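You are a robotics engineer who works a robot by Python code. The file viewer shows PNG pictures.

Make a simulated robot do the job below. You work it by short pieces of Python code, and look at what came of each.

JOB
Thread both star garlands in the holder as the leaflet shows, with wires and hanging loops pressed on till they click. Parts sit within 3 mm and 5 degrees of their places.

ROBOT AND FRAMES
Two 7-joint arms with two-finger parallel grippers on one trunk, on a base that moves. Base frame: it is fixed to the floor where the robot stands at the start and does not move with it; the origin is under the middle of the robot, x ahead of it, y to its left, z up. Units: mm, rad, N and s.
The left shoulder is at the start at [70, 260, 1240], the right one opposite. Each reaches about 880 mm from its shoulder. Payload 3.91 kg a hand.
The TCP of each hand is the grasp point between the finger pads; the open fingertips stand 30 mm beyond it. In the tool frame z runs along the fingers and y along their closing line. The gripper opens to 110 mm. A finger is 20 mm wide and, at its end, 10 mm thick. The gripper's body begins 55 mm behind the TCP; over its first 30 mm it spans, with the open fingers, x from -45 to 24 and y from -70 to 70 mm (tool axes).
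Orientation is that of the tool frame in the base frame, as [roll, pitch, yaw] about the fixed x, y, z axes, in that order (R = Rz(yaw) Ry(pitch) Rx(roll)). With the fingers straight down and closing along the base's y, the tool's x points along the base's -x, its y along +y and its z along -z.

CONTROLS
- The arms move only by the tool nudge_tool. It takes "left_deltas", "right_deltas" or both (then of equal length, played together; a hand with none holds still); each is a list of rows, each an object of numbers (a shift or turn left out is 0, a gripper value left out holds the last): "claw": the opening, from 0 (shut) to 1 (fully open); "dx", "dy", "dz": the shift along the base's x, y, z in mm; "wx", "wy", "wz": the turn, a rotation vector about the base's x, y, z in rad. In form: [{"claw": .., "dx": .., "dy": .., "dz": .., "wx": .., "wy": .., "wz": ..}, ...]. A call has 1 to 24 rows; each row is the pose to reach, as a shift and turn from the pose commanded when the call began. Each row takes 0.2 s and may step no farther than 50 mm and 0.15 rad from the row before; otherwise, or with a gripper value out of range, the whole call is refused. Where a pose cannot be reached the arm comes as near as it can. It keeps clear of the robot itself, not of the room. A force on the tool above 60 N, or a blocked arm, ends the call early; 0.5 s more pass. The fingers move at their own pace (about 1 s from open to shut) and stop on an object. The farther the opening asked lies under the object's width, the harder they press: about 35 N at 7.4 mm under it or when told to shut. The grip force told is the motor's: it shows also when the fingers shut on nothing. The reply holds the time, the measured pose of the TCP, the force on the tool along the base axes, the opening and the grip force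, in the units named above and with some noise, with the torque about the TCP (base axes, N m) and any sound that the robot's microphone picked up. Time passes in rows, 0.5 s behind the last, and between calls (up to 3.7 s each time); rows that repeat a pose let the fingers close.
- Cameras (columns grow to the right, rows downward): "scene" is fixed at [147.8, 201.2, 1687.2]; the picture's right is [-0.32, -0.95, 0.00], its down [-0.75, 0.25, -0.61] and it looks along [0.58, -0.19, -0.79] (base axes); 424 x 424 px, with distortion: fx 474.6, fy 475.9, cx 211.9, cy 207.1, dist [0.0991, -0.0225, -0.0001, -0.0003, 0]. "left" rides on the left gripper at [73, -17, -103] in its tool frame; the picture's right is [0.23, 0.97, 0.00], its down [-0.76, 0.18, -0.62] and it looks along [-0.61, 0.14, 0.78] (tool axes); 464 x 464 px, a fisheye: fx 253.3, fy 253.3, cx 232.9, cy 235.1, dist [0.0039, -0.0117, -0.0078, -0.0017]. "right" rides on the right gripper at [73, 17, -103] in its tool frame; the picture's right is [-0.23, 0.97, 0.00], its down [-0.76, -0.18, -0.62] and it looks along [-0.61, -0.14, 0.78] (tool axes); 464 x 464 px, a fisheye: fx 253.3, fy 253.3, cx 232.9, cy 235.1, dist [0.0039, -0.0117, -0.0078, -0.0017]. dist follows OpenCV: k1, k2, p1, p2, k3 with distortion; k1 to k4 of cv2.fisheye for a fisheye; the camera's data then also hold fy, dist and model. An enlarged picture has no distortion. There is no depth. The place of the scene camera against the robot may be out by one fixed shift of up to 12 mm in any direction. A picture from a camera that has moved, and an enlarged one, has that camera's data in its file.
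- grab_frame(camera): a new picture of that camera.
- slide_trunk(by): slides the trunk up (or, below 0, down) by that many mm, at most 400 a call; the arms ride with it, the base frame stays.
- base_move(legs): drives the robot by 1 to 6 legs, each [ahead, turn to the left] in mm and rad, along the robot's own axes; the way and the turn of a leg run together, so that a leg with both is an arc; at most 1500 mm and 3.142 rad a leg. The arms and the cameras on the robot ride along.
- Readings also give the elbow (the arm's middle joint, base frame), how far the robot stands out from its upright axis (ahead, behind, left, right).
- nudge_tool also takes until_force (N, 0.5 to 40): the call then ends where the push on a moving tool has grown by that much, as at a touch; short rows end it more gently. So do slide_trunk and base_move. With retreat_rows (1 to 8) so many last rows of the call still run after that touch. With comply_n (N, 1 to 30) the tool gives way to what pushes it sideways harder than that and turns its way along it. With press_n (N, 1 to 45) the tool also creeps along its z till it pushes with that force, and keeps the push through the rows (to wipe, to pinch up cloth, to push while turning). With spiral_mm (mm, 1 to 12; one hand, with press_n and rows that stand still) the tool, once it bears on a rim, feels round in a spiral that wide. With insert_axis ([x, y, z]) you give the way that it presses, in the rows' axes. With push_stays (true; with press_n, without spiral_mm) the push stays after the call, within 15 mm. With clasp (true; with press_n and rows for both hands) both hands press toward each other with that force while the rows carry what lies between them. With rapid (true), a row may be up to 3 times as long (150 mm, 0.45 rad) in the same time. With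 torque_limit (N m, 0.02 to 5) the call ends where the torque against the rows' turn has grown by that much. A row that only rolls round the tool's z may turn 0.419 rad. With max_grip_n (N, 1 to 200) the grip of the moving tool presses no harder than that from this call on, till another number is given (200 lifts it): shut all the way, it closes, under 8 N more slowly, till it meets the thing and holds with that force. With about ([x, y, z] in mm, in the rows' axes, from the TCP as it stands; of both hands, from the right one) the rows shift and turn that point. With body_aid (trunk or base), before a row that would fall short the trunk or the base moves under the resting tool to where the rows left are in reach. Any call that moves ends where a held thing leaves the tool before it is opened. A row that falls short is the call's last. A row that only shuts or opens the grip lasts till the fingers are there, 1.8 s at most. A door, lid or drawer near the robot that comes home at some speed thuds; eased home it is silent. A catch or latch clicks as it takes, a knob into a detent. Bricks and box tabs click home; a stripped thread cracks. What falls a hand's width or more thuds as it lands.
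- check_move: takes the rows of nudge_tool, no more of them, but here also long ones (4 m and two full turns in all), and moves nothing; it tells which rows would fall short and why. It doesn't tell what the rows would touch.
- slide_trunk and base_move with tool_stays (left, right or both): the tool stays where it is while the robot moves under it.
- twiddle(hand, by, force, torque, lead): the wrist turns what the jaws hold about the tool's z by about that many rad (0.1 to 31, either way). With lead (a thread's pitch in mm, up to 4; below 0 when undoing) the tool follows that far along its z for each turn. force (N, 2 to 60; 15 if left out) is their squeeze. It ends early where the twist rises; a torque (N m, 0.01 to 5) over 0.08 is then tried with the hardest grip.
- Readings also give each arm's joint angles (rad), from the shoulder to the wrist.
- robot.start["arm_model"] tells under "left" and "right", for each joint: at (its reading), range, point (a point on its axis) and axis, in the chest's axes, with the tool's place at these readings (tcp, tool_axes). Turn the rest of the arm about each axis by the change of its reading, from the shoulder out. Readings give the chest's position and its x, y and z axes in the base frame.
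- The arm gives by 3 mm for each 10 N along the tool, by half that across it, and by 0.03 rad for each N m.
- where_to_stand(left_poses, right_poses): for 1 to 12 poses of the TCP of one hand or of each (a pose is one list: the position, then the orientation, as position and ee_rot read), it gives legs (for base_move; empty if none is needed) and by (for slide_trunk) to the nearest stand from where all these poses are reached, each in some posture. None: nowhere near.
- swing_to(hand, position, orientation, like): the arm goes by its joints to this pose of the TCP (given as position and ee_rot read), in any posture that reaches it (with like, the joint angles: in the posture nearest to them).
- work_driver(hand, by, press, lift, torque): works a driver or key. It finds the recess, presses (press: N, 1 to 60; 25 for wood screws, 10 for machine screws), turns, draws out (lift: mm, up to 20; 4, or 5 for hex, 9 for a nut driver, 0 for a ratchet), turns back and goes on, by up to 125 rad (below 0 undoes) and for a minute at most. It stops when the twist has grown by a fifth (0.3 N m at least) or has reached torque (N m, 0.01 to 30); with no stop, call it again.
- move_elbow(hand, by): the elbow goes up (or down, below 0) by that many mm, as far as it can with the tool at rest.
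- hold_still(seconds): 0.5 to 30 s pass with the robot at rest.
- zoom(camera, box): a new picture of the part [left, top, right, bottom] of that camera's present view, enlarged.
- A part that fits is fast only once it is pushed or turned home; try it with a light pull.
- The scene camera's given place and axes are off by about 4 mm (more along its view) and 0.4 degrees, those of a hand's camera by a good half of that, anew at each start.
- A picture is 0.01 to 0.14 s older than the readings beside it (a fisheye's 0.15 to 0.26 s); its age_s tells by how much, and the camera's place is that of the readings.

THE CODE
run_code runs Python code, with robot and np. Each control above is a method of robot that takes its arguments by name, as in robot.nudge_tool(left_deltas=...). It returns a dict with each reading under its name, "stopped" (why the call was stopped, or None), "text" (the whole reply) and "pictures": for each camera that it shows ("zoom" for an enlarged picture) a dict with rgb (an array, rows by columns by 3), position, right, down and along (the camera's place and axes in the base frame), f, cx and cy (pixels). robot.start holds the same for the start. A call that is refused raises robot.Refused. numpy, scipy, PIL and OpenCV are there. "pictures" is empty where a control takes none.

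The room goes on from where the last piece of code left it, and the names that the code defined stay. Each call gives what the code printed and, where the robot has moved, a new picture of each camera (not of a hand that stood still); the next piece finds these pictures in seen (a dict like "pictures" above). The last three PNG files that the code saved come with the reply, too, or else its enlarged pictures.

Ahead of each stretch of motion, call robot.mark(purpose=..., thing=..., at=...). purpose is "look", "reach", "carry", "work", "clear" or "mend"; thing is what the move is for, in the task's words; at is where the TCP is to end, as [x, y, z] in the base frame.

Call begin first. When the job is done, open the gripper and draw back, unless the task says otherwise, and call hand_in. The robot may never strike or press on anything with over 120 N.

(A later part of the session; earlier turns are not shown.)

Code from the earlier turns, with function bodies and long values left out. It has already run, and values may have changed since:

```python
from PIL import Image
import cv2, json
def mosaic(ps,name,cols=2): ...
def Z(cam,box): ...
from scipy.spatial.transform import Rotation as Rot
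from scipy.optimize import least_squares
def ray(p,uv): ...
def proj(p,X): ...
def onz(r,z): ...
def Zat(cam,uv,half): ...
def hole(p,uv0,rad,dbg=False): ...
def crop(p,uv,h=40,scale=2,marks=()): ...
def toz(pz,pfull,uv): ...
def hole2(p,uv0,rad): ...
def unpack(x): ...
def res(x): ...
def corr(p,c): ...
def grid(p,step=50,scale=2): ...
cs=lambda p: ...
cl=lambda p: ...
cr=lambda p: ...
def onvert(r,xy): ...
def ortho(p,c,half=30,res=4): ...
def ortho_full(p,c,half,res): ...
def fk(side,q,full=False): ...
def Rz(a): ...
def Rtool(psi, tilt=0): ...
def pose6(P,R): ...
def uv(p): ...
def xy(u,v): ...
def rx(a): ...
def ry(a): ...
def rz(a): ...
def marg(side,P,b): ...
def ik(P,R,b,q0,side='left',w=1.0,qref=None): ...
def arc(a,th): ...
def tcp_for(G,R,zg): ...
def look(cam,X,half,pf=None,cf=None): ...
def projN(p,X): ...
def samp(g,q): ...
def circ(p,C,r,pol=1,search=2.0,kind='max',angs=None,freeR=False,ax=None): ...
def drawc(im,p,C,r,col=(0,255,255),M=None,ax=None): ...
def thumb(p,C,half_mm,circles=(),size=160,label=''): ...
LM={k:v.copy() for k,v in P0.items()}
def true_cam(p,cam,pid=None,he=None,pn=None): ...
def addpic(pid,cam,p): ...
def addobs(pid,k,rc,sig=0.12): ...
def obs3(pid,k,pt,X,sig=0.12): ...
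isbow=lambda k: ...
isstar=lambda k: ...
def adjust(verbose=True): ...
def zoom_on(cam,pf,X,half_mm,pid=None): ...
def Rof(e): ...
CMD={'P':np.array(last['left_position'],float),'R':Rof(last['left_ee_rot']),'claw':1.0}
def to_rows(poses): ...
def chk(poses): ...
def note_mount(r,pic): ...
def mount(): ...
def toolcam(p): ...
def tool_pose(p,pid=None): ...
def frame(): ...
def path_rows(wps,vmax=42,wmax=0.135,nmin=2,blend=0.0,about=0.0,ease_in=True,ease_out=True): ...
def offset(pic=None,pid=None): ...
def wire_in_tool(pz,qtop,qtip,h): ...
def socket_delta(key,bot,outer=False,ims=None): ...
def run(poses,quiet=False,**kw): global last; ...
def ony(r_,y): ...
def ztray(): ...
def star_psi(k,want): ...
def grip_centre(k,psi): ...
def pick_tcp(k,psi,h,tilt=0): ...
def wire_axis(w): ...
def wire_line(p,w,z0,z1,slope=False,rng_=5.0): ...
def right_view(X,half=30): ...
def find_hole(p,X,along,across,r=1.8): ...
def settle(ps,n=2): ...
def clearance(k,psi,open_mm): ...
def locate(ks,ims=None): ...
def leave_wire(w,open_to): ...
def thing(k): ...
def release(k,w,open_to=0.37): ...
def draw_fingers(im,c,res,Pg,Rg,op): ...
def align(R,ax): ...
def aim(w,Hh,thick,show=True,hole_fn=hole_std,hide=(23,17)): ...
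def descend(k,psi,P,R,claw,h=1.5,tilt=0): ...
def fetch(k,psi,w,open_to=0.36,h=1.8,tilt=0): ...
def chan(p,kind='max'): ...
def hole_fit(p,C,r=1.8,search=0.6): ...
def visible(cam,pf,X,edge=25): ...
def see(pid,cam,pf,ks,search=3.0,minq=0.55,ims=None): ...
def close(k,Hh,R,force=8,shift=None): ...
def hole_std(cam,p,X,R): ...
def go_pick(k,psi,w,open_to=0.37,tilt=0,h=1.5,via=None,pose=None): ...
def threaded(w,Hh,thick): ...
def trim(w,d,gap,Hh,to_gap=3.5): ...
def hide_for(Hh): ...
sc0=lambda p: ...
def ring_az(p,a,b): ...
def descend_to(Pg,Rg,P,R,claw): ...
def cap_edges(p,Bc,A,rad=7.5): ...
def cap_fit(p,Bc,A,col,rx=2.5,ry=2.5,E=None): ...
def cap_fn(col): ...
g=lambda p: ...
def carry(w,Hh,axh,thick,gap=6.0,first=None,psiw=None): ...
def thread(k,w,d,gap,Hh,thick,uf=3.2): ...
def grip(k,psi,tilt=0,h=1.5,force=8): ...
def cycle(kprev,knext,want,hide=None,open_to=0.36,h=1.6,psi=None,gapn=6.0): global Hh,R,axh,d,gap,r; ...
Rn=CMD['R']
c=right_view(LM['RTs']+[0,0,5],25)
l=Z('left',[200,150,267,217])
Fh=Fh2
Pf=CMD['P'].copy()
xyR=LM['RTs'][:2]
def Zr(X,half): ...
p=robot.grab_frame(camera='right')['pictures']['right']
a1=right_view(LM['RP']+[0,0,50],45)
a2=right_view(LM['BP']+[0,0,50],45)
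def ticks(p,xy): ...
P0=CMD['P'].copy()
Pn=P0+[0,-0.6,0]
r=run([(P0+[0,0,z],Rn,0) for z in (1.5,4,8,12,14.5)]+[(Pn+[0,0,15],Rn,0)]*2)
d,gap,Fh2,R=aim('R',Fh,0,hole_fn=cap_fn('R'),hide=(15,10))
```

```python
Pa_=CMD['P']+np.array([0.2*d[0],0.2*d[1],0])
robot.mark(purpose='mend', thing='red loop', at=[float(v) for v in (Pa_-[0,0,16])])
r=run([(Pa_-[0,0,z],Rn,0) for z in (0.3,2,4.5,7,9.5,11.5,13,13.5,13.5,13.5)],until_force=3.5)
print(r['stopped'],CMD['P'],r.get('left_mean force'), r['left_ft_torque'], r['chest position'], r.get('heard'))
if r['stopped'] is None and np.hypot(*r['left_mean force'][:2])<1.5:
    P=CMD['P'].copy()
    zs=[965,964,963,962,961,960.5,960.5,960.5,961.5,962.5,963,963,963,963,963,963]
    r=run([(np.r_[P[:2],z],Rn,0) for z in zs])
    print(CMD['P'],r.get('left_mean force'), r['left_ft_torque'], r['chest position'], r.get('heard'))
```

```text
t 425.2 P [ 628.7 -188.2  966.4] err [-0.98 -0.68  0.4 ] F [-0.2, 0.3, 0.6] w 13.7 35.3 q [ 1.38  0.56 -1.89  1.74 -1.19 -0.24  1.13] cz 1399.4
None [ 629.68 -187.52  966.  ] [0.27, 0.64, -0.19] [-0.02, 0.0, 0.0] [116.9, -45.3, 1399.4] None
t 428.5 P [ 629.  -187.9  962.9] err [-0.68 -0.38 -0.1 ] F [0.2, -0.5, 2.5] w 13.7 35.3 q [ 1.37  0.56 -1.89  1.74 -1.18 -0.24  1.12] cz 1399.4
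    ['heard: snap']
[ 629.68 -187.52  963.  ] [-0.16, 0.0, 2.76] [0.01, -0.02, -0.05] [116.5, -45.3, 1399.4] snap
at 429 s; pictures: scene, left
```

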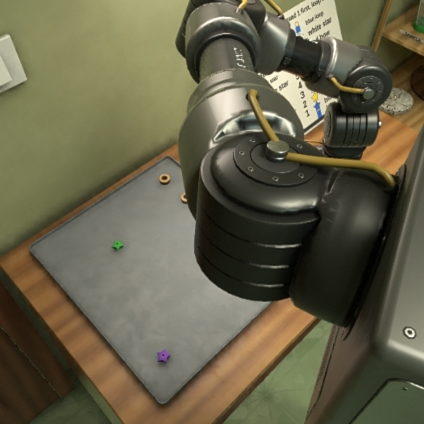

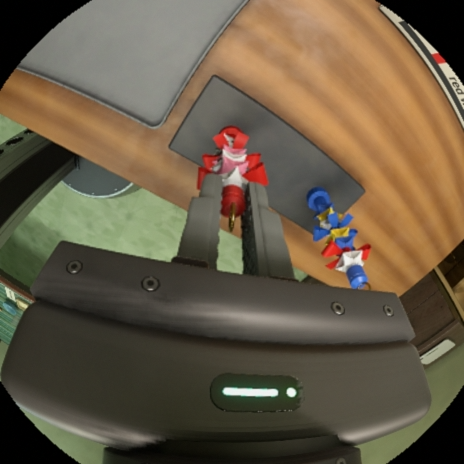

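```python
robot.mark(purpose='work', thing='red loop', at=[float(v) for v in (CMD['P']+[0,0,2])])
F=np.array(r['left_mean force'])
for i in range(12):
    lat=np.clip(0.2*(F[:2]-[-0.2,-0.1]),-0.25,0.25)
    dz=0.5 if F[2]>2 else (0.3 if F[2]>1 else 0.2)
    P=CMD['P']+np.r_[lat,dz]
    r=run([(P,Rn,0)]*6,quiet=True)
    F=np.array(r['left_mean force'])
    print(np.round(P,2), r['left_position'], F, r['left_ft_torque'], r['chest position'], r.get('heard'))
    if r.get('heard') or F[2]<-1.2: break
```

```text
[ 629.69 -187.5   963.5 ] [630.1, -188.2, 964.2] [-0.9  -0.39  0.25] [0.01, 0.01, -0.03] [116.7, -45.5, 1399.4] pop
at 430 s; pictures: scene
```

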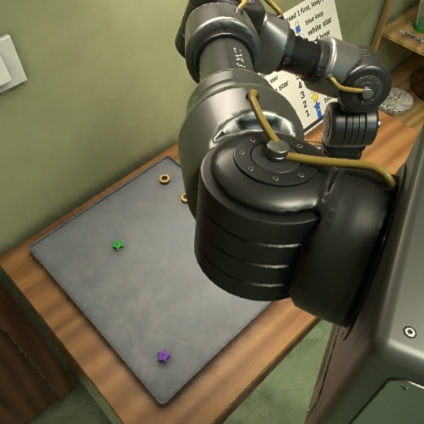

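```python
P0=CMD['P'].copy()
P1=P0+[-0.3,0,6.8]
robot.mark(purpose='mend', thing='red loop', at=[float(v) for v in (P1+[0,0,15])])
r=run([(P0,Rn,0.19),(P0+[0,0,2],Rn,0.19),(P0+[-0.2,0,5],Rn,0.19),(P1,Rn,0.19)])
c=right_view(LM['RTs']+[0,0,2],12)
l=Z('left',[200,155,267,222])
r=run([(P1,Rn,0),(P1,Rn,0),(P1,Rn,0)])
print(r.get('left_mean force'), r.get('heard'))
mosaic([c,l],'a.png')
```

```text
t 431.2 P [ 630.  -187.6  971.4] err [ 0.61 -0.1   1.1 ] F [-0.9, -0.9, -0.1] w 20.7 0.1 q [ 1.38  0.57 -1.88  1.75 -1.19 -0.24  1.13] cz 1399.4
t 432.2 P [ 630.1 -187.7  971.3] err [ 0.71 -0.2   1.  ] F [-0.6, 0.6, 0.6] w 13.4 34.6 q [ 1.38  0.57 -1.88  1.75 -1.19 -0.23  1.13] cz 1399.4
[0.05, 0.24, 0.05] None
at 432 s; pictures: scene, left, a.png
```

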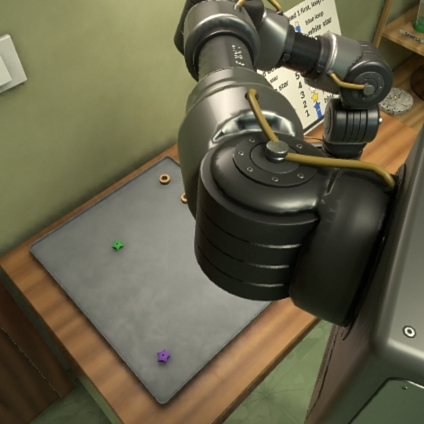

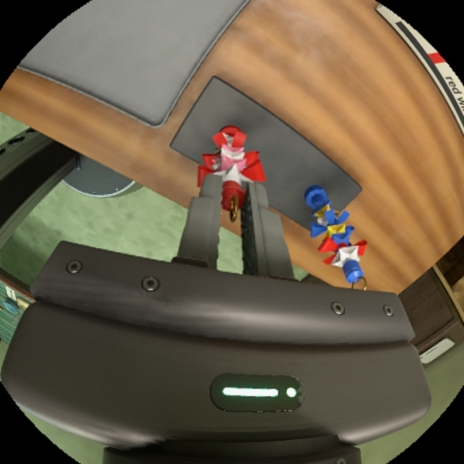

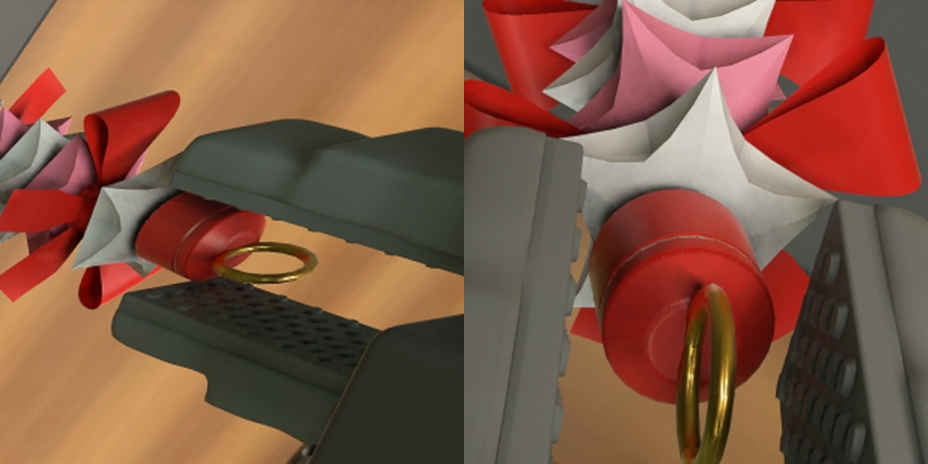

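```python
P0=CMD['P'].copy()
Fh=np.array([Fh[0],Fh[1],34.0])
r=run([(P0+[0,0,z],Rn,0) for z in (1.5,4,8,12,15,16,16)])
d,gap,Fh2,R=aim('R',Fh,0,hole_fn=cap_fn('R'),hide=(15,10))
print(d,gap,Fh,Fh2, r.get('heard'))
lz=Z('left',[205,172,262,229])
rz_=right_view(LM['RTs']+[0,0,18],12)
p=robot.grab_frame(camera='right')['pictures']['right']
print(p.keys())
mosaic([lz,rz_],'a.png')
```

```text
t 433.7 P [ 629.  -187.5  986.7] err [-0.39 -0.    0.4 ] F [0.2, 0.4, -1.2] w 13.4 34.7 q [ 1.41  0.58 -1.87  1.79 -1.22 -0.22  1.16] cz 1399.4
aim [0.27 0.28] gap 5.6 Hh [-0.69 -0.69 34.  ] ['left wire 0.13 off -1.2 slope 0.000 len 3 hole 0.10', 'right wire 0.80 off 0.9 slope 0.000 len 5 hole 0.12']
[0.27 0.28] 5.6043048329347585 [-0.98 -0.4  34.  ] [-0.69 -0.69 34.  ] None
dict_keys(['position', 'right', 'down', 'along', 'f', 'cx', 'cy', 'fy', 'dist', 'model', 'age_s', 'rgb'])
at 434 s; pictures: scene, left, aim.png, a.png
```

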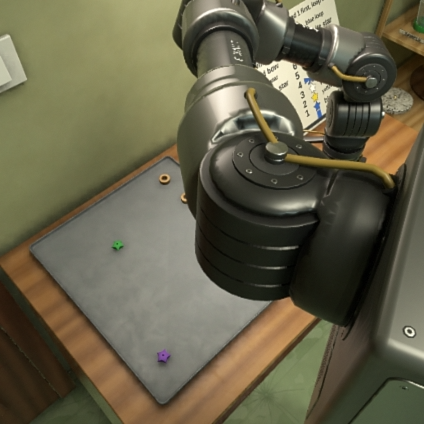

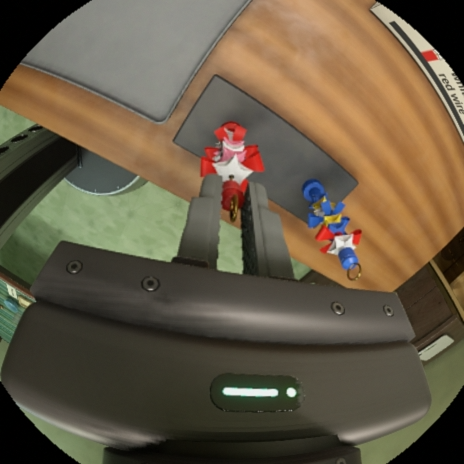

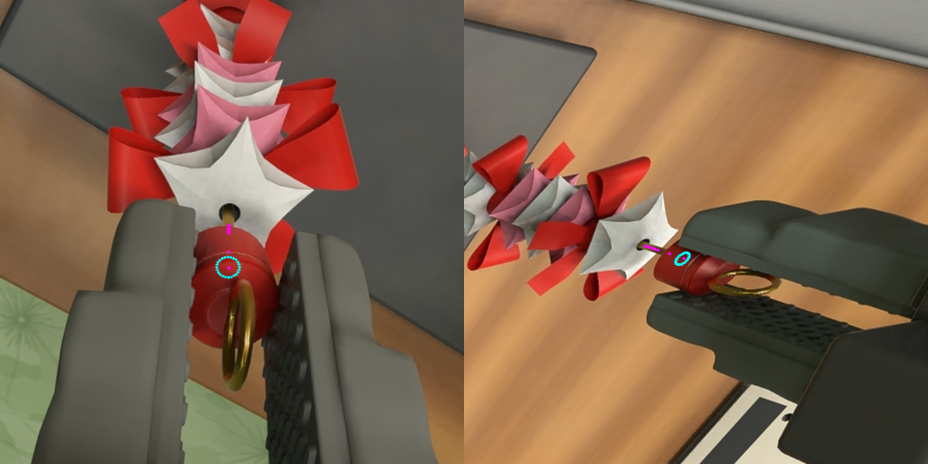

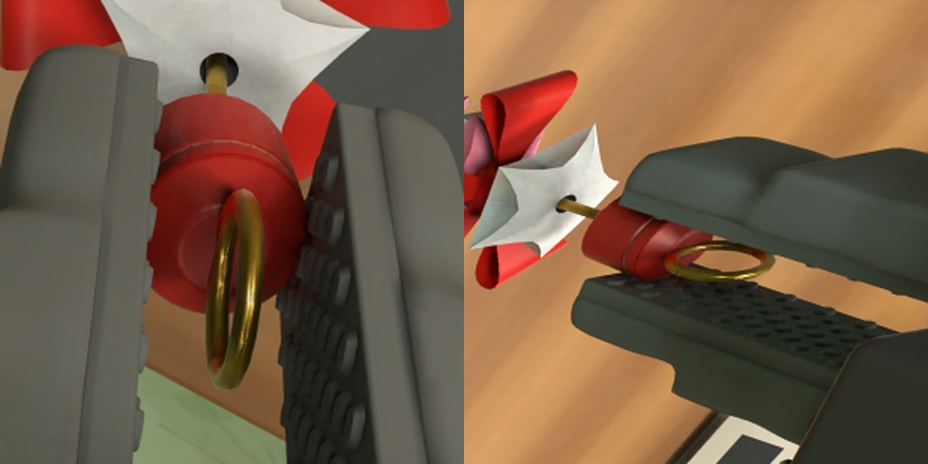

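```python
def big(p,s=2):
    return cv2.resize(np.ascontiguousarray(p['rgb']),None,fx=s,fy=s,interpolation=cv2.INTER_CUBIC)
def Zc(cam,X,half):
    p=robot.grab_frame(camera=cam)['pictures'][cam]
    Rm=np.array([p['right'],p['down'],p['along']]); v=Rm@(np.array(X)-np.array(p['position']))
    u,_=cv2.fisheye.projectPoints(v.reshape(1,1,3),np.zeros(3),np.zeros(3),np.array([[p['f'],0,p['cx']],[0,p['fy'],p['cy']],[0,0,1.]]),np.array(p['dist'],float))
    u=u.ravel()
    return Z(cam,[int(round(u[0]-half)),int(round(u[1]-half)),int(round(u[0]+half)),int(round(u[1]+half))])
bR=Zc('right',LM['BTs']+[0,0,6],14)
bL=Zc('left',LM['BTs']+[0,0,6],26)
rR=Zc('right',LM['RTs']+[0,0,22],14)
rL=Zc('left',LM['RTs']+[0,0,20],26)
print([p['f'] for p in (bR,bL,rR,rL)])
mosaic([bR,bL,rR,rL],'a.png')
```

```text
[1730.9, 1704.5, 1471.0, 1730.9]
at 434 s; pictures: a.png
```

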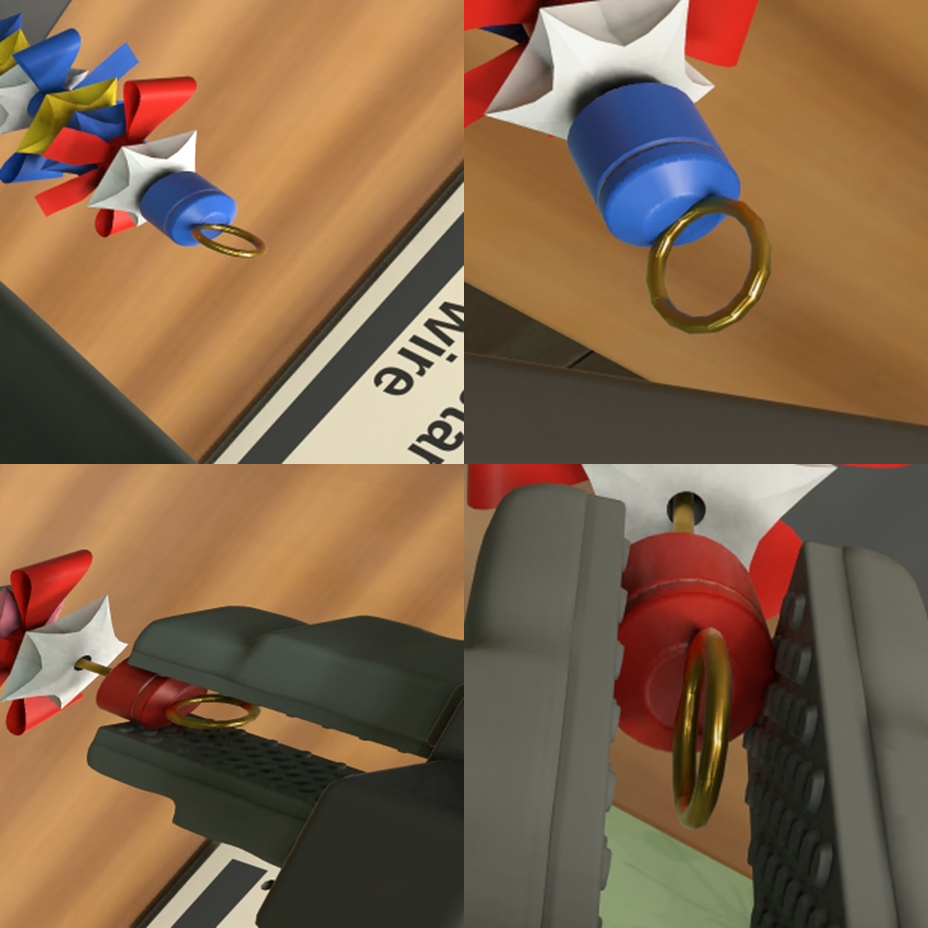

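```python
def pj(p,X):
    Rm=np.array([p['right'],p['down'],p['along']]); v=(np.atleast_2d(X)-np.array(p['position']))@Rm.T
    return np.c_[p['cx']+p['f']*v[:,0]/v[:,2],p['cy']+p['f']*v[:,1]/v[:,2]]
th=np.linspace(0,2*np.pi,721)
def curves(B,a,b,yaw,g):
    A=Rot.from_rotvec([a,b,0]).as_matrix()@Rot.from_rotvec([0,0,yaw]).as_matrix()
    rad,zg,zr,rr,zs=g
    C=lambda r,z: B+np.c_[r*np.cos(th),r*np.sin(th),np.full_like(th,z)]@A.T
    return dict(foot=C(rad,0),groove=C(rad,zg),sh=C(rad,zs),ring=B+np.c_[rr*np.cos(th),0*th,zr+rr*np.sin(th)]@A.T)
def dres(p,cv,pts,off):
    out=[]
    for k,q in pts.items():
        U=pj(p,cv[k])+off; q=np.array(q,float)
        D=np.linalg.norm(U[None]-q[:,None],axis=2); i=D.argmin(1)
        T=U[(i+1)%720]-U[(i-1)%720]; T/=np.linalg.norm(T,axis=1)[:,None]+1e-9
        e=q-U[i]; out+=list(e[:,0]*T[:,1]-e[:,1]*T[:,0])
    return out
sh=lambda d,o:{k:[(x-o[0],y-o[1]) for x,y in v] for k,v in d.items()}
PbL=sh(dict(foot=[(568,135),(575,115),(595,96),(620,85),(645,83),(670,86),(690,100)],groove=[(598,195),(603,178),(625,157),(655,145),(685,142),(712,148)],ring=[(722,205),(750,222),(764,255),(755,297),(730,320),(697,326),(668,310),(655,280),(658,250),(680,222),(700,208)],sh=[(605,222),(625,240),(735,200),(739,180)]),(464,0))
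PbR=dict(foot=[(140,205),(144,188),(158,176),(178,171),(192,173)],groove=[(161,225),(168,208),(188,193),(215,189)],ring=[(196,229),(215,226),(243,231),(262,245),(255,255),(230,253),(205,241)])
PrL=sh(dict(foot=[(630,543),(650,535),(675,532),(700,534),(725,546),(745,567)],groove=[(622,598),(645,584),(680,578),(715,583),(745,598),(758,615)],ring=[(710,638),(720,680),(717,730),(708,790),(696,817),(684,790),(683,735),(692,675)],sh=[(617,722),(640,742),(668,751),(735,737),(760,715),(773,680)]),(464,464))
PrR=sh(dict(foot=[(118,665),(104,680),(97,697),(100,710)],groove=[(160,677),(142,692),(133,708),(134,720)],ring=[(172,712),(190,701),(220,697),(248,702),(257,713),(240,723),(212,727),(185,722)]),(0,464))
B0=np.r_[LM['BTs'][:2],936.6]; R0=np.r_[LM['RTs'][:2],952.4]
def resid(x,fixb=True):
    g=x[:5]
    cb=curves(B0,*( (0,0) if fixb else x[17:19]),x[5],g); cr_=curves(R0,x[6],x[7],x[8],g)
    return np.r_[dres(bL,cb,PbL,x[9:11]),dres(bR,cb,PbR,x[11:13]),dres(rL,cr_,PrL,x[13:15]),dres(rR,cr_,PrR,x[15:17])]
best=None
for yb in (0.3,0.8,1.3,-0.5):
  for yr in (0.6,0.9):
    x0=np.r_[7.5,9.3,23.5,7,12.4,yb,0,0,yr,np.zeros(8)]
    s=least_squares(resid,x0,loss='soft_l1',f_scale=2)
    if best is None or s.cost<best.cost: best=s
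x=best.x; print(best.cost,np.round(x[:5],2),np.degrees(x[5:9]).round(1),x[9:].round(1),np.std(best.fun))
s2=least_squares(lambda x:resid(x,False),np.r_[x,0,0],loss='soft_l1',f_scale=2); print(s2.cost,np.round(s2.x[:5],2),np.degrees(s2.x[5:9]).round(1),np.degrees(s2.x[17:]).round(1))
def draw(p,cv,off):
    im=np.ascontiguousarray(p['rgb']).copy()
    for k in cv:
        for u in (pj(p,cv[k])+off)[::12]: cv2.circle(im,(int(round(u[0])),int(round(u[1]))),1,(0,255,0),-1)
    return im
cb=curves(B0,0,0,x[5],x[:5]); cr_=curves(R0,x[6],x[7],x[8],x[:5])
Image.fromarray(np.vstack([np.hstack([draw(bR,cb,x[11:13]),draw(bL,cb,x[9:11])]),np.hstack([draw(rR,cr_,x[15:17]),draw(rL,cr_,x[13:15])])])).save('a.png')
```

```text
77.14092339294653 [ 7.47 10.2  22.92  7.23 12.82] [32.4 -0.9  6.8 49.4] [  8.    2.1  -8.4 -11.2 -22.3  -7.6 -19.  -14.3] 1.5375895352639892
70.08997328754229 [ 7.48 10.   22.57  7.15 12.77] [32.2 -0.6  6.8 49.6] [1.8 0.6]
at 434 s; pictures: a.png
```

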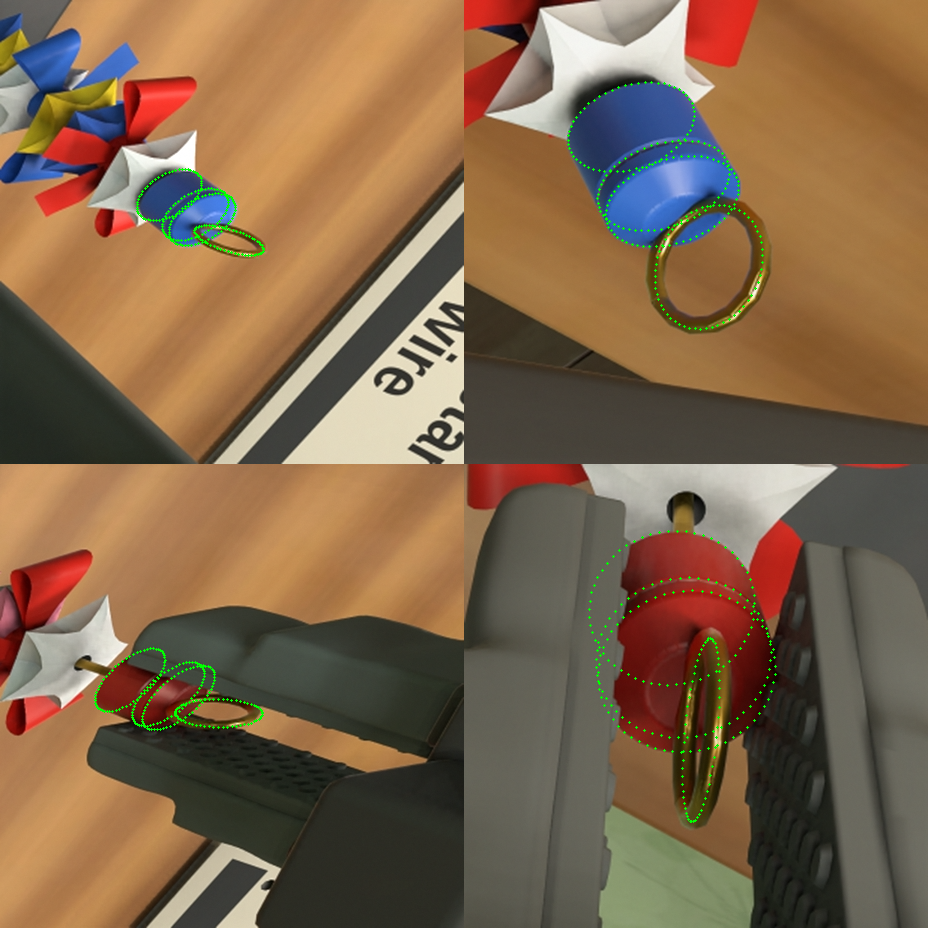

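```python
Rn0=Rn.copy()
P0=CMD['P'].copy()
foot=P0+Rn0@Fh2
print(foot, Rn0.round(2))
rv=-np.array([x[6],x[7],0])
rows=[]
for s_ in (0.2,0.55,0.85,1,1,1):
    Rk=Rot.from_rotvec(rv*s_).as_matrix()@Rn0
    rows.append((foot-Rk@Fh2,Rk,0))
Rn=rows[-1][1]
robot.mark(purpose='mend', thing='red loop', at=[float(v) for v in rows[-1][0]])
r=run(rows)
rR=Zc('right',LM['RTs']+[0,0,14],14)
rL=Zc('left',LM['RTs']+[0,0,16],28)
g5=x[:5].copy()
Image.fromarray(np.hstack([grid(rR),grid(rL)])).save('a.png')
```

```text
[ 628.45 -187.41  952.3 ] [[ 0.69  0.72  0.  ]
 [ 0.72 -0.69  0.  ]
 [ 0.   -0.   -1.  ]]
t 435.1 P [ 624.7 -189.1  986.6] err [-0.66 -1.04  0.43] F [-0.2, 0.8, 0.1] w 13.4 34.8 q [ 1.47  0.5  -1.98  1.84 -1.23 -0.31  1.31] cz 1398.1
at 435 s; pictures: scene, left, a.png
```

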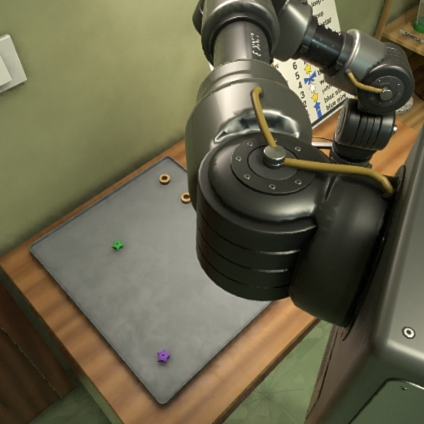

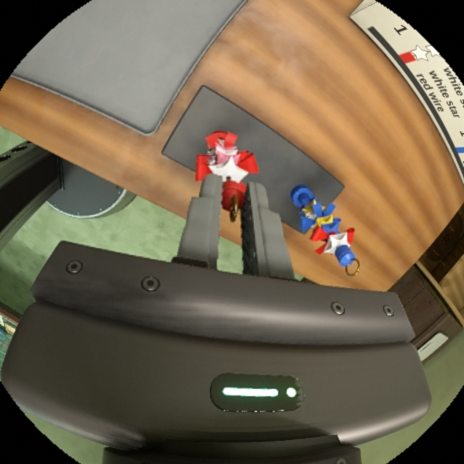

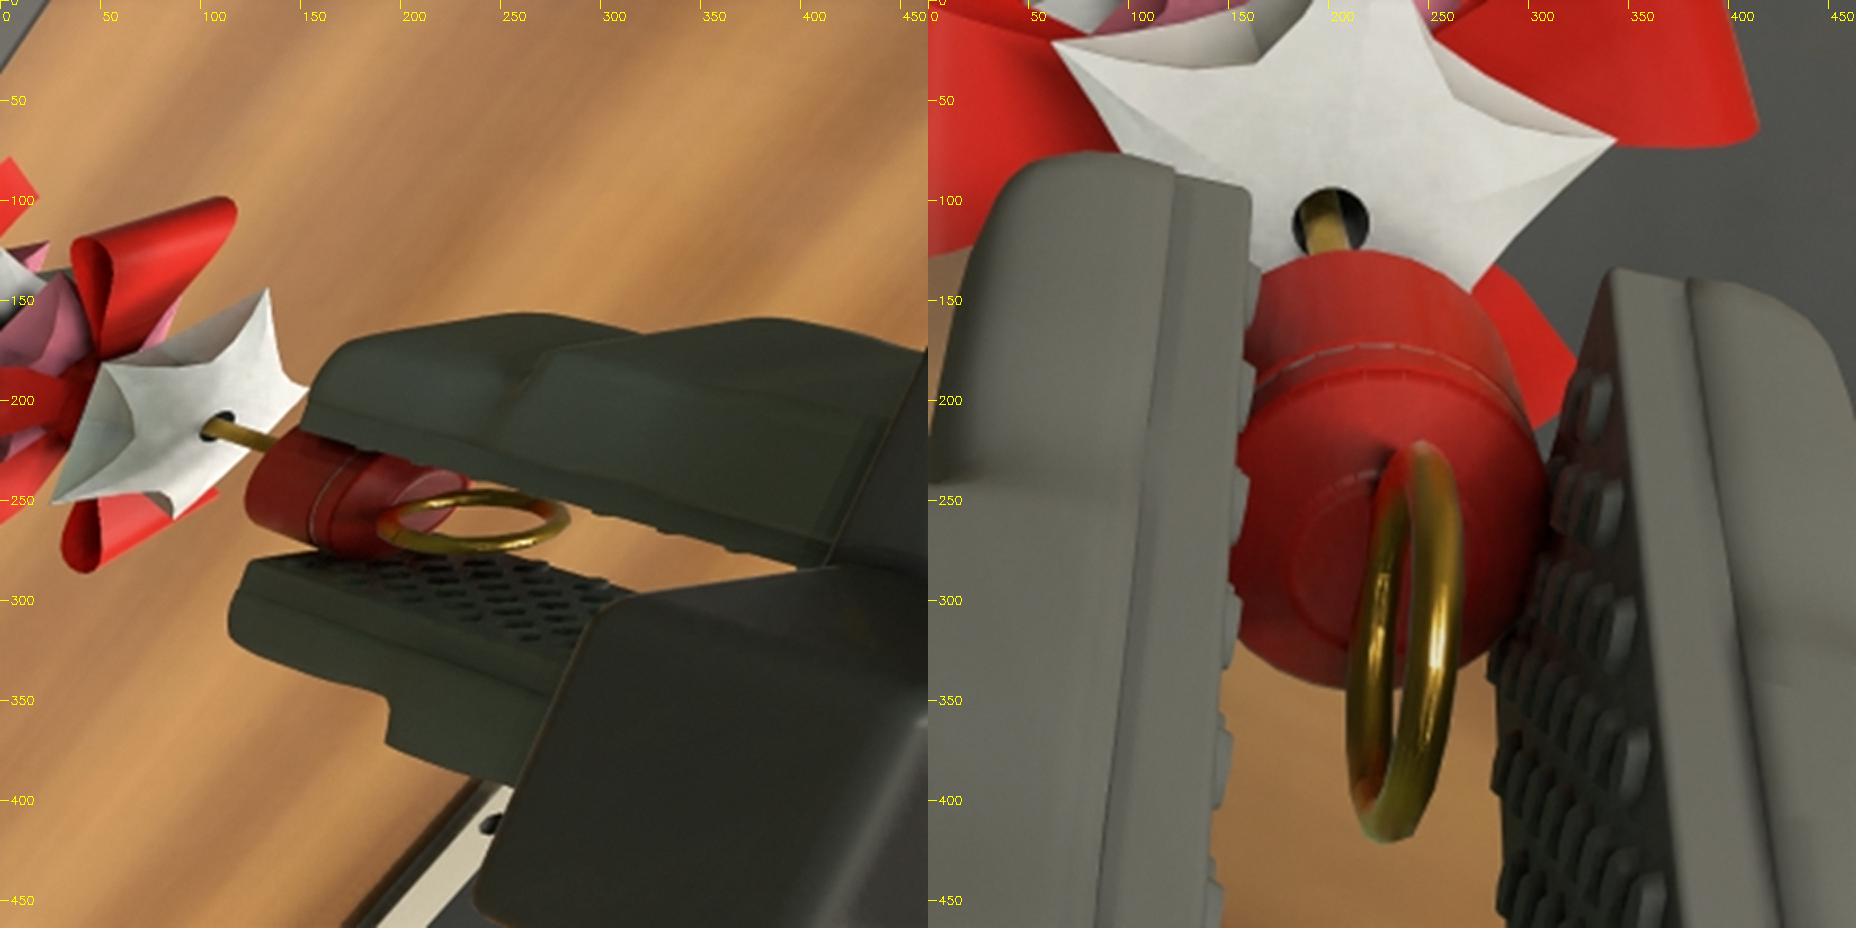

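```python
W=np.r_[LM['RTs'][:2],934.6]
oL=np.array([199,110.])-pj(rL,W)[0]; oR=np.array([108.5,213.5])-pj(rR,W)[0]
h2=lambda d,o:{k:[((a-o)/2,b/2) for a,b in v] for k,v in d.items()}
QL=h2(dict(foot=[(1262,274),(1300,256),(1350,250),(1400,256),(1440,271),(1472,293)],groove=[(1260,392),(1310,358),(1375,346),(1440,358),(1500,395),(1525,430)],sh=[(1245,645),(1290,675),(1340,688),(1465,668),(1510,628),(1545,560)],ring=[(1422,460),(1440,560),(1432,680),(1405,800),(1383,825),(1366,780),(1370,660),(1392,520)]),928)
QR=h2(dict(foot=[(298,431),(268,452),(250,480),(246,505),(256,520)],groove=[(355,455),(325,480),(311,512),(312,540)],ring=[(385,526),(420,505),(480,496),(535,502),(563,518),(530,540),(470,548),(415,542)]),0)
def rs(y):
    cv=curves(y[:3],y[3],y[4],y[5],g5)
    return np.r_[dres(rL,cv,QL,oL),dres(rR,cv,QR,oR),(y[2]-952.3)*1.0]
s=least_squares(rs,np.r_[LM['RTs'][:2],952.3,0,0,0.85],loss='soft_l1',f_scale=2)
print(s.x[:3]-np.r_[LM['RTs'][:2],946.6],np.degrees(s.x[3:]),np.std(s.fun))
cv=curves(s.x[:3],*s.x[3:],g5)
Image.fromarray(np.hstack([draw(rR,cv,oR),draw(rL,cv,oL)])).save('a.png')
```

```text
[-1.5  -1.46  5.63] [ 0.99 -0.42 48.99] 1.7064996806409385
at 435 s; pictures: a.png
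```

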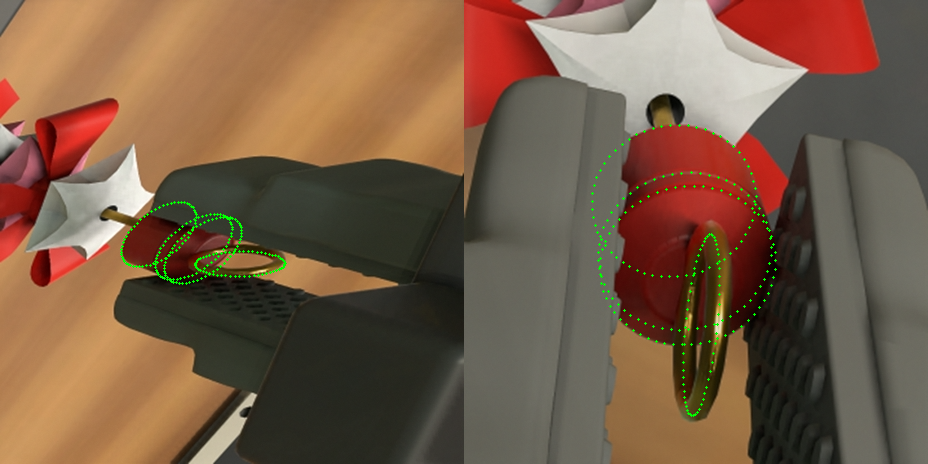

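```python
Pa_=CMD['P']+np.array([1.1,1.05,0])
robot.mark(purpose='mend', thing='red loop', at=[float(v) for v in (Pa_-[0,0,16])])
r=run([(Pa_-[0,0,z],Rn,0) for z in (0.3,2,4.5,7,9.5,11.5,13,13.5,13.5,13.5)],until_force=3.5)
print(r['stopped'],CMD['P'],r.get('left_mean force'), r['left_ft_torque'], r['chest position'], r.get('heard'))
if r['stopped'] is None and np.hypot(*r['left_mean force'][:2])<1.5:
    zs=[14.7,15.9,17.1,18.3,19.5,20.5,20.5,20.5,20.5]
    r=run([(Pa_-[0,0,z],Rn,0) for z in zs])
    print(CMD['P'],r.get('left_mean force'), r['left_ft_torque'], r['chest position'], r.get('heard'))
rR=Zc('right',LM['RTs']+[0,0,4],14)
rL=Zc('left',LM['RTs']+[0,0,6],28)
mosaic([rR,rL],'a.png')
```

```text
t 437.3 P [ 624.5 -188.1  973.3] err [-1.96 -1.09  0.63] F [0.8, -0.6, 2.9] w 13.4 35.0 q [ 1.44  0.5  -1.98  1.82 -1.21 -0.33  1.28] cz 1398.2
None [ 626.46 -187.01  972.67] [0.76, -0.47, 3.02] [-0.05, -0.02, 0.0] [116.1, -44.6, 1398.2] None
t 439.2 P [ 625.2 -187.8  972.1] err [-1.26 -0.79  6.43] F [2.5, 0.9, 15.0] w 13.4 35.0 q [ 1.44  0.49 -1.98  1.81 -1.21 -0.33  1.28] cz 1398.0
    ['heard: snap']
[ 626.46 -187.01  965.67] [1.34, 1.37, 15.41] [0.04, -0.1, -0.01] [114.8, -44.6, 1398.0] snap
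at 439 s; pictures: scene, left, a.png
```

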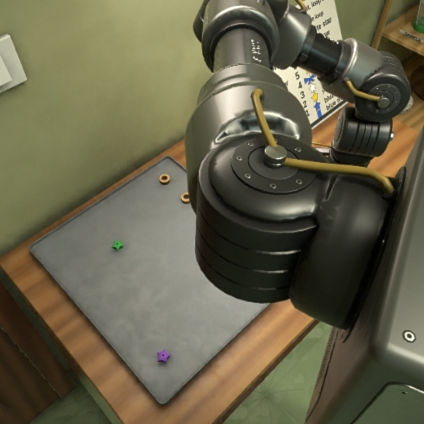

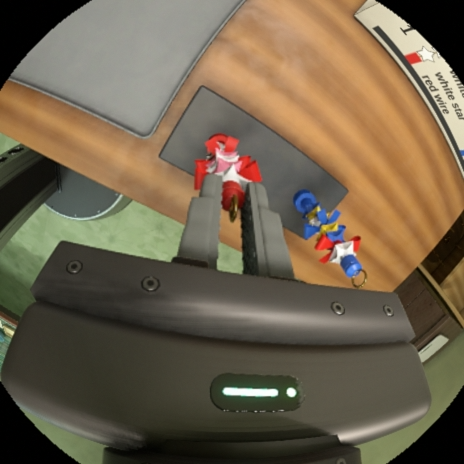

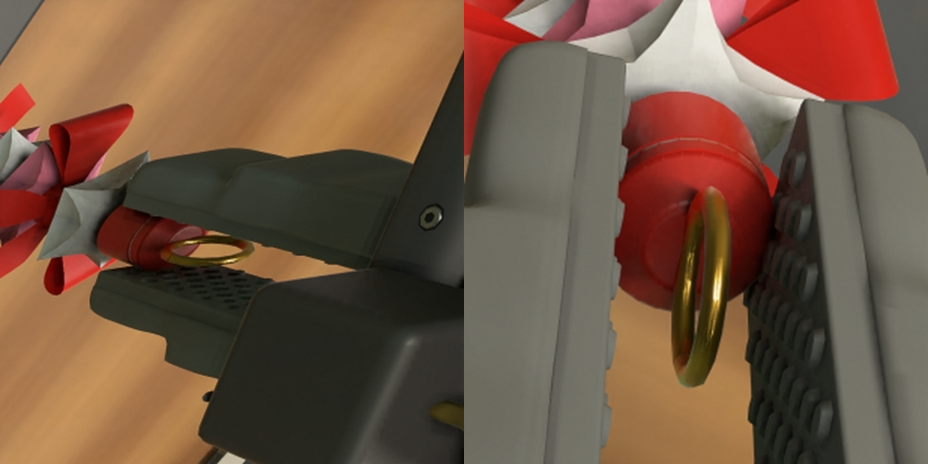

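```python
Pg=CMD['P'].copy()
robot.mark(purpose='work', thing='red loop', at=[float(v) for v in (Pg+[0,0,8])])
r=run([(Pg+[0,0,z],Rn,0) for z in (1,2.2,3.2,3.7,3.7,3.7,3.7)])
print(r.get('left_mean force'), r.get('heard'))
if r['left_mean force'][2]>3:
    r=run([(CMD['P'],Rn,0)]*6,max_grip_n=1.0)
    print(r.get('left_mean force'), r['left_grip_width'], r['left_finger_force'], r.get('heard'))
    h=robot.hold_still(seconds=1.5)
    print(h['left_position'],h['left_mean force'], h['left_grip_width'], h['left_finger_force'], h.get('heard'))
```

```text
t 440.7 P [ 626.5 -188.3  973.8] err [ 0.04 -1.29  4.43] F [2.0, -0.1, 5.2] w 13.4 35.1 q [ 1.44  0.5  -1.98  1.81 -1.21 -0.34  1.28] cz 1397.3
[1.65, -0.02, 5.02] None
t 442.2 P [ 627.1 -188.5  970.5] err [ 0.64 -1.49  1.13] F [1.0, -0.1, 1.6] w 14.5 3.1 q [ 1.43  0.5  -1.98  1.81 -1.21 -0.34  1.28] cz 1397.3
[1.21, 0.27, 4.1] 14.5 3.1 None
[627.0, -188.5, 970.4] [1.03, 0.11, 2.84] 14.5 2.9 None
at 444 s; pictures: scene
```

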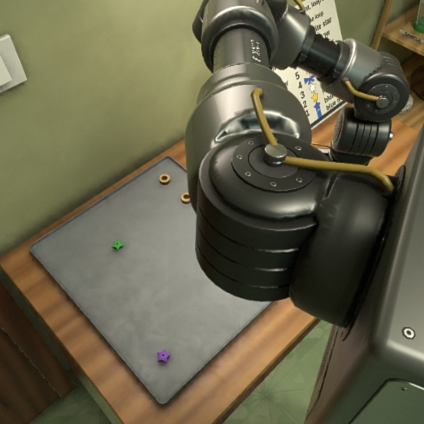

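```python
cl_=14.7/110
r=run([(CMD['P'],Rn,cl_)]*6)
print(r.get('left_mean force'), r['left_grip_width'], r['left_finger_force'], r.get('heard'))
h=robot.hold_still(seconds=1.0)
print(h['left_position'],h['left_mean force'], h['left_grip_width'], h['left_finger_force'], h.get('heard'))
rR=Zc('right',LM['RTs']+[0,0,4],14)
rL=Zc('left',LM['RTs']+[0,0,6],28)
mosaic([rR,rL],'a.png')
```

```text
t 445.1 P [ 626.7 -188.3  970.2] err [ 0.24 -1.29  0.83] F [0.6, -0.3, 2.1] w 14.6 2.7 q [ 1.43  0.5  -1.98  1.81 -1.21 -0.34  1.28] cz 1397.3
[0.22, -0.04, 0.58] 14.6 2.7 None
[624.9, -188.4, 969.7] [1.06, -0.42, 0.94] 14.9 0.7 None
at 446 s; pictures: scene, a.png
```

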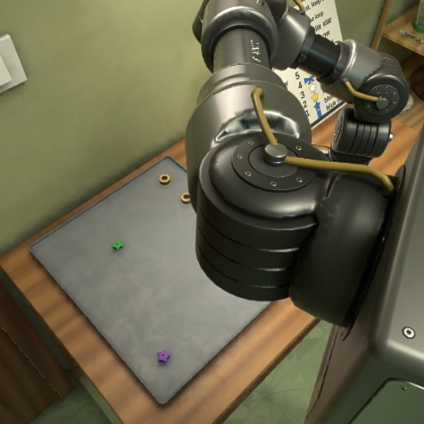

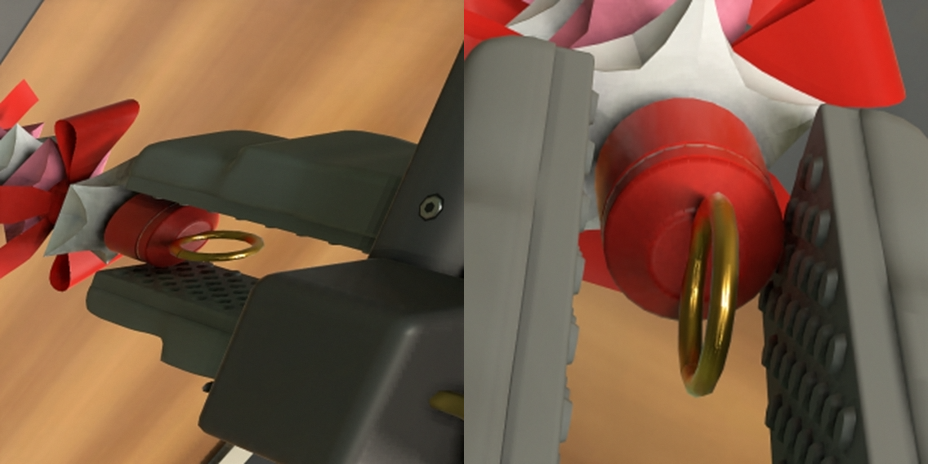

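```python
h=robot.hold_still(seconds=0.8)
print(h['left_position'],h['left_mean force'], h['left_grip_width'], h['left_finger_force'], h.get('heard'))
rR=Zc('right',LM['RTs']+[0,0,4],14)
rL=Zc('left',LM['RTs']+[0,0,6],28)
mosaic([rR,rL],'a.png')
```

```text
[624.9, -188.3, 969.7] [1.36, -0.8, 0.23] 14.9 1.4 None
at 447 s; pictures: scene, a.png
```

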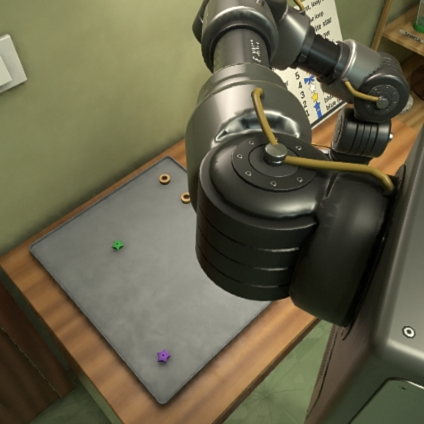

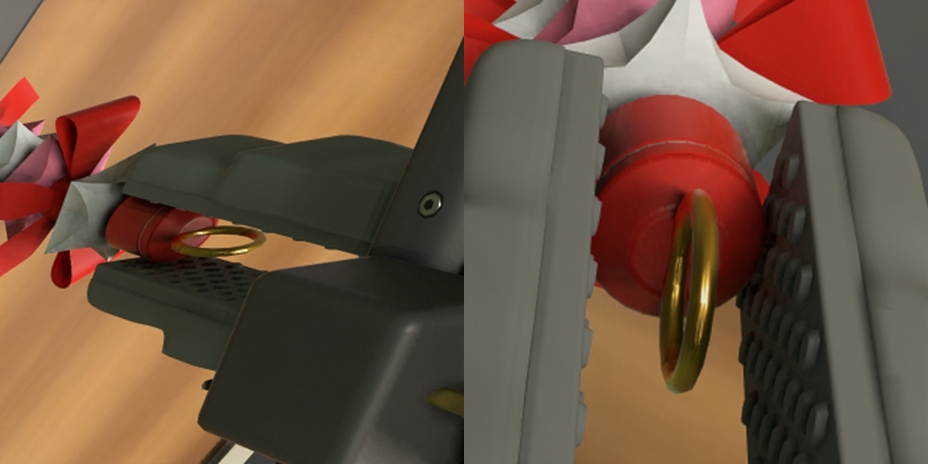

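```python
Ph=CMD['P'].copy()
r=run([(Ph+np.array([0.4,-0.25,0])*min(1,z/1.0)+[0,0,z],Rn,cl_) for z in (0.3,0.7,1.1,1.5,1.9,2.2,2.2,2.2,2.2)])
print(r.get('left_mean force'), r['left_grip_width'], r['left_finger_force'], r.get('heard'))
rR=Zc('right',LM['RTs']+[0,0,4],14)
rL=Zc('left',LM['RTs']+[0,0,6],28)
mosaic([rR,rL],'a.png')
```

```text
t 448.9 P [ 626.3 -186.5  971.8] err [-0.56  0.76  0.23] F [0.1, 0.2, -2.0] w 14.9 1.6 q [ 1.44  0.5  -1.98  1.81 -1.21 -0.33  1.28] cz 1397.2
[-0.16, 0.37, -1.02] 14.9 1.6 None
at 449 s; pictures: scene, a.png
```

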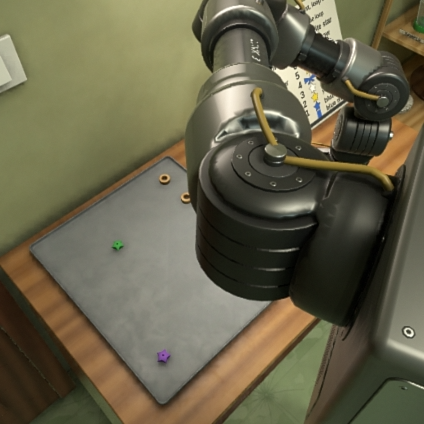

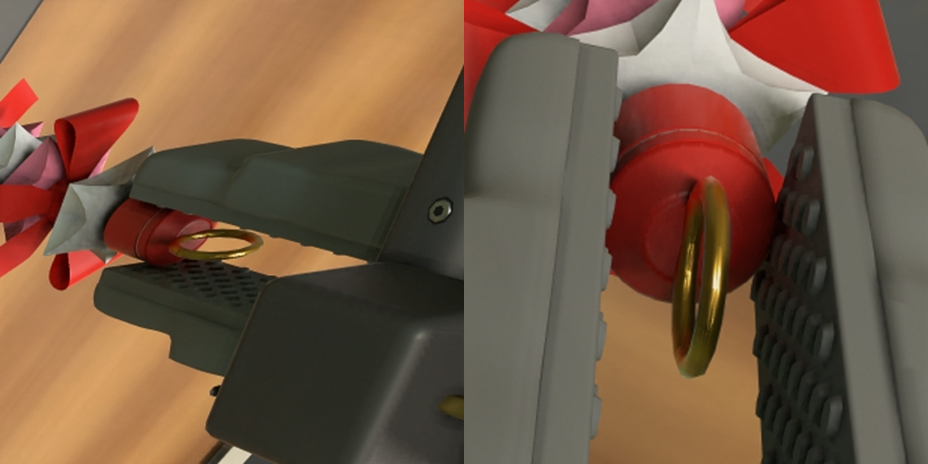

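```python
P0=CMD['P'].copy()
Pend=np.array([600.,-90.,1100.])
robot.mark(purpose='clear', thing='red loop', at=[float(v) for v in Pend])
r=run([(P0,Rn,0.32)],max_grip_n=200)
print(r.get('heard'))
if not r.get('heard'):
    ps=path_rows([(P0+[-2,0,50],Rn,0.45),(Pend,Rn0,1.0)],blend=0.7)
    print(np.array([np.r_[p[0],p[2]] for p in ps]).round(1))
```

```text
t 449.7 P [ 626.  -188.8  973.2] err [-0.86 -1.54  1.63] F [0.0, -0.1, -0.1] w 34.8 0.1 q [ 1.44  0.5  -1.98  1.81 -1.22 -0.33  1.28] cz 1397.2
None
[[ 625.9 -186.5  992.     0.4]
 [ 622.4 -176.7 1024.8    0.5]
 [ 615.8 -151.7 1050.1    0.7]
 [ 608.4 -122.9 1073.5    0.8]
 [ 602.9 -101.3 1090.9    0.9]
 [ 600.3  -91.2 1099.1    1. ]
 [ 600.   -90.  1100.     1. ]]
at 450 s; pictures: scene, left
```

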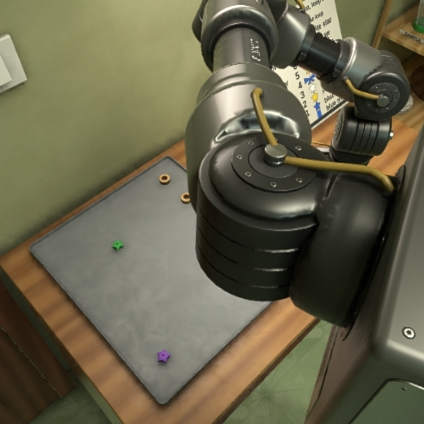

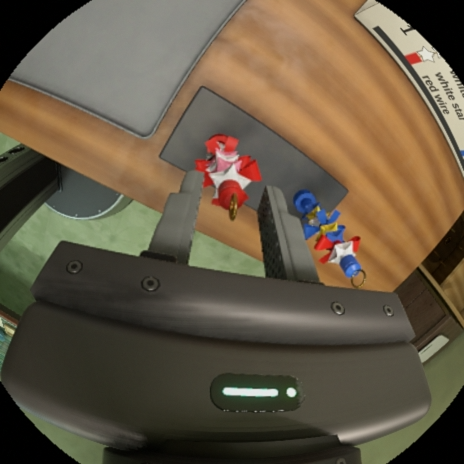

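```python
r=run(ps)
print(r.get('heard'), r['stopped'])
a1=right_view(LM['RP']+[0,0,55],70)
a2=right_view(LM['BP']+[0,0,55],70)
l1=Zc('left',LM['RP']+[0,0,60],45)
l2=Zc('left',LM['BP']+[0,0,60],45)
mosaic([a1,a2,l1,l2],'a.png')
```

```text
t 451.4 P [ 599.5  -90.4 1100.1] err [-0.5 -0.4  0.1] F [-0.4, -0.2, 0.6] w 109.0 0.0 q [ 1.76  0.78 -2.02  2.32 -1.26 -0.11  1.46] cz 1400.2
None None
at 451 s; pictures: scene, left, a.png
```

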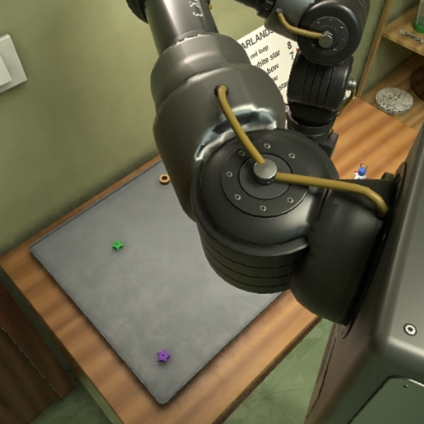

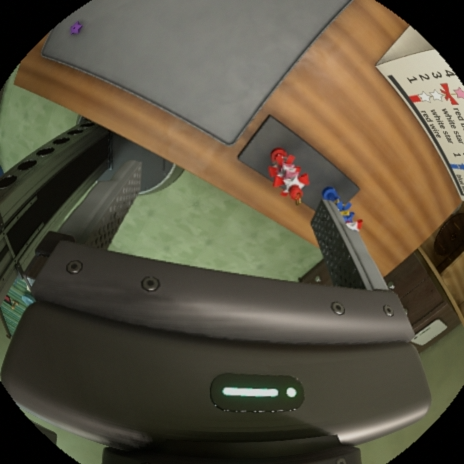

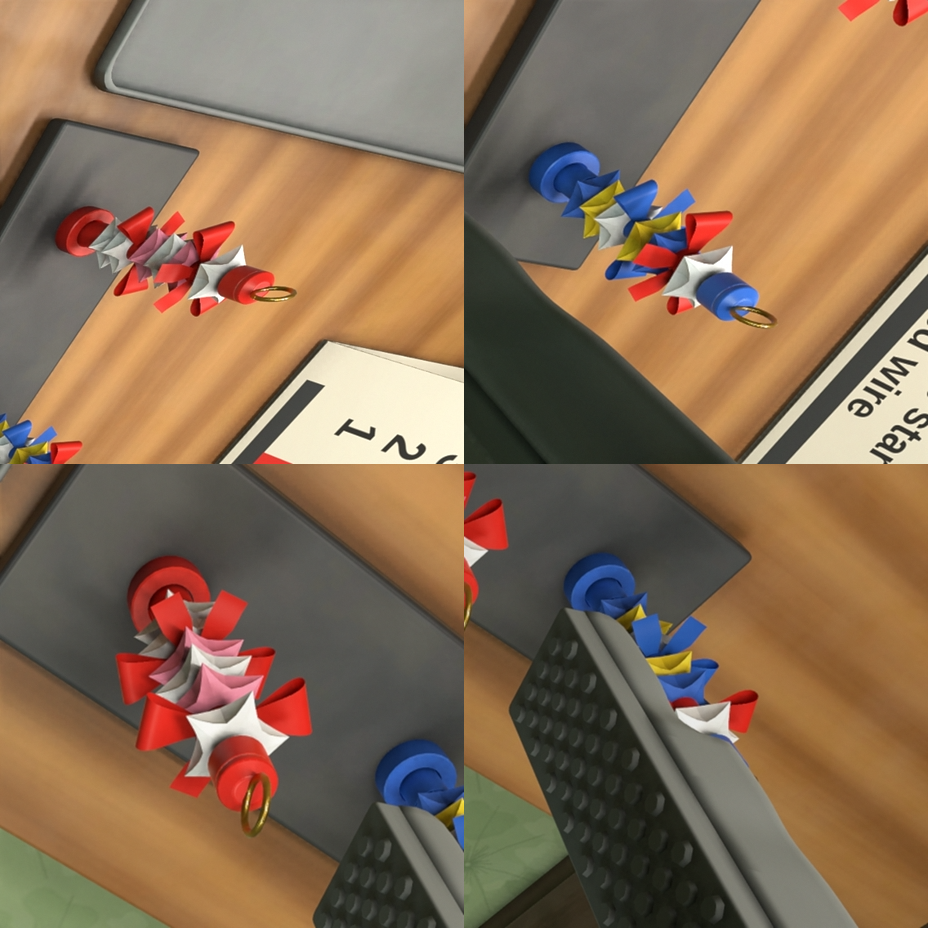

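```python
rR=Zc('right',LM['RTs']+[0,0,0],14)
bR=Zc('right',LM['BTs']+[0,0,0],14)
rL=Zc('left',LM['RTs']+[0,0,0],14)
def ov(p,xy,yaw):
    im=big(p); cv=curves(np.r_[xy,936.6],0,0,yaw,g5)
    for k in cv:
        for u in (pj(p,cv[k])*2+0.5)[::15]: cv2.circle(im,(int(round(u[0])),int(round(u[1]))),1,(0,255,0),-1)
    return im[264:664,264:664]
Image.fromarray(np.hstack([ov(rR,LM['RTs'][:2],0.855),ov(bR,LM['BTs'][:2],0.565),ov(rL,LM['RTs'][:2],0.855)])).resize((1800,600),Image.BICUBIC).save('a.png')
p=robot.grab_frame(camera='right')['pictures']['right']
Image.fromarray(big(p)).save('b.png')
```

```text
at 451 s; pictures: a.png, b.png
```

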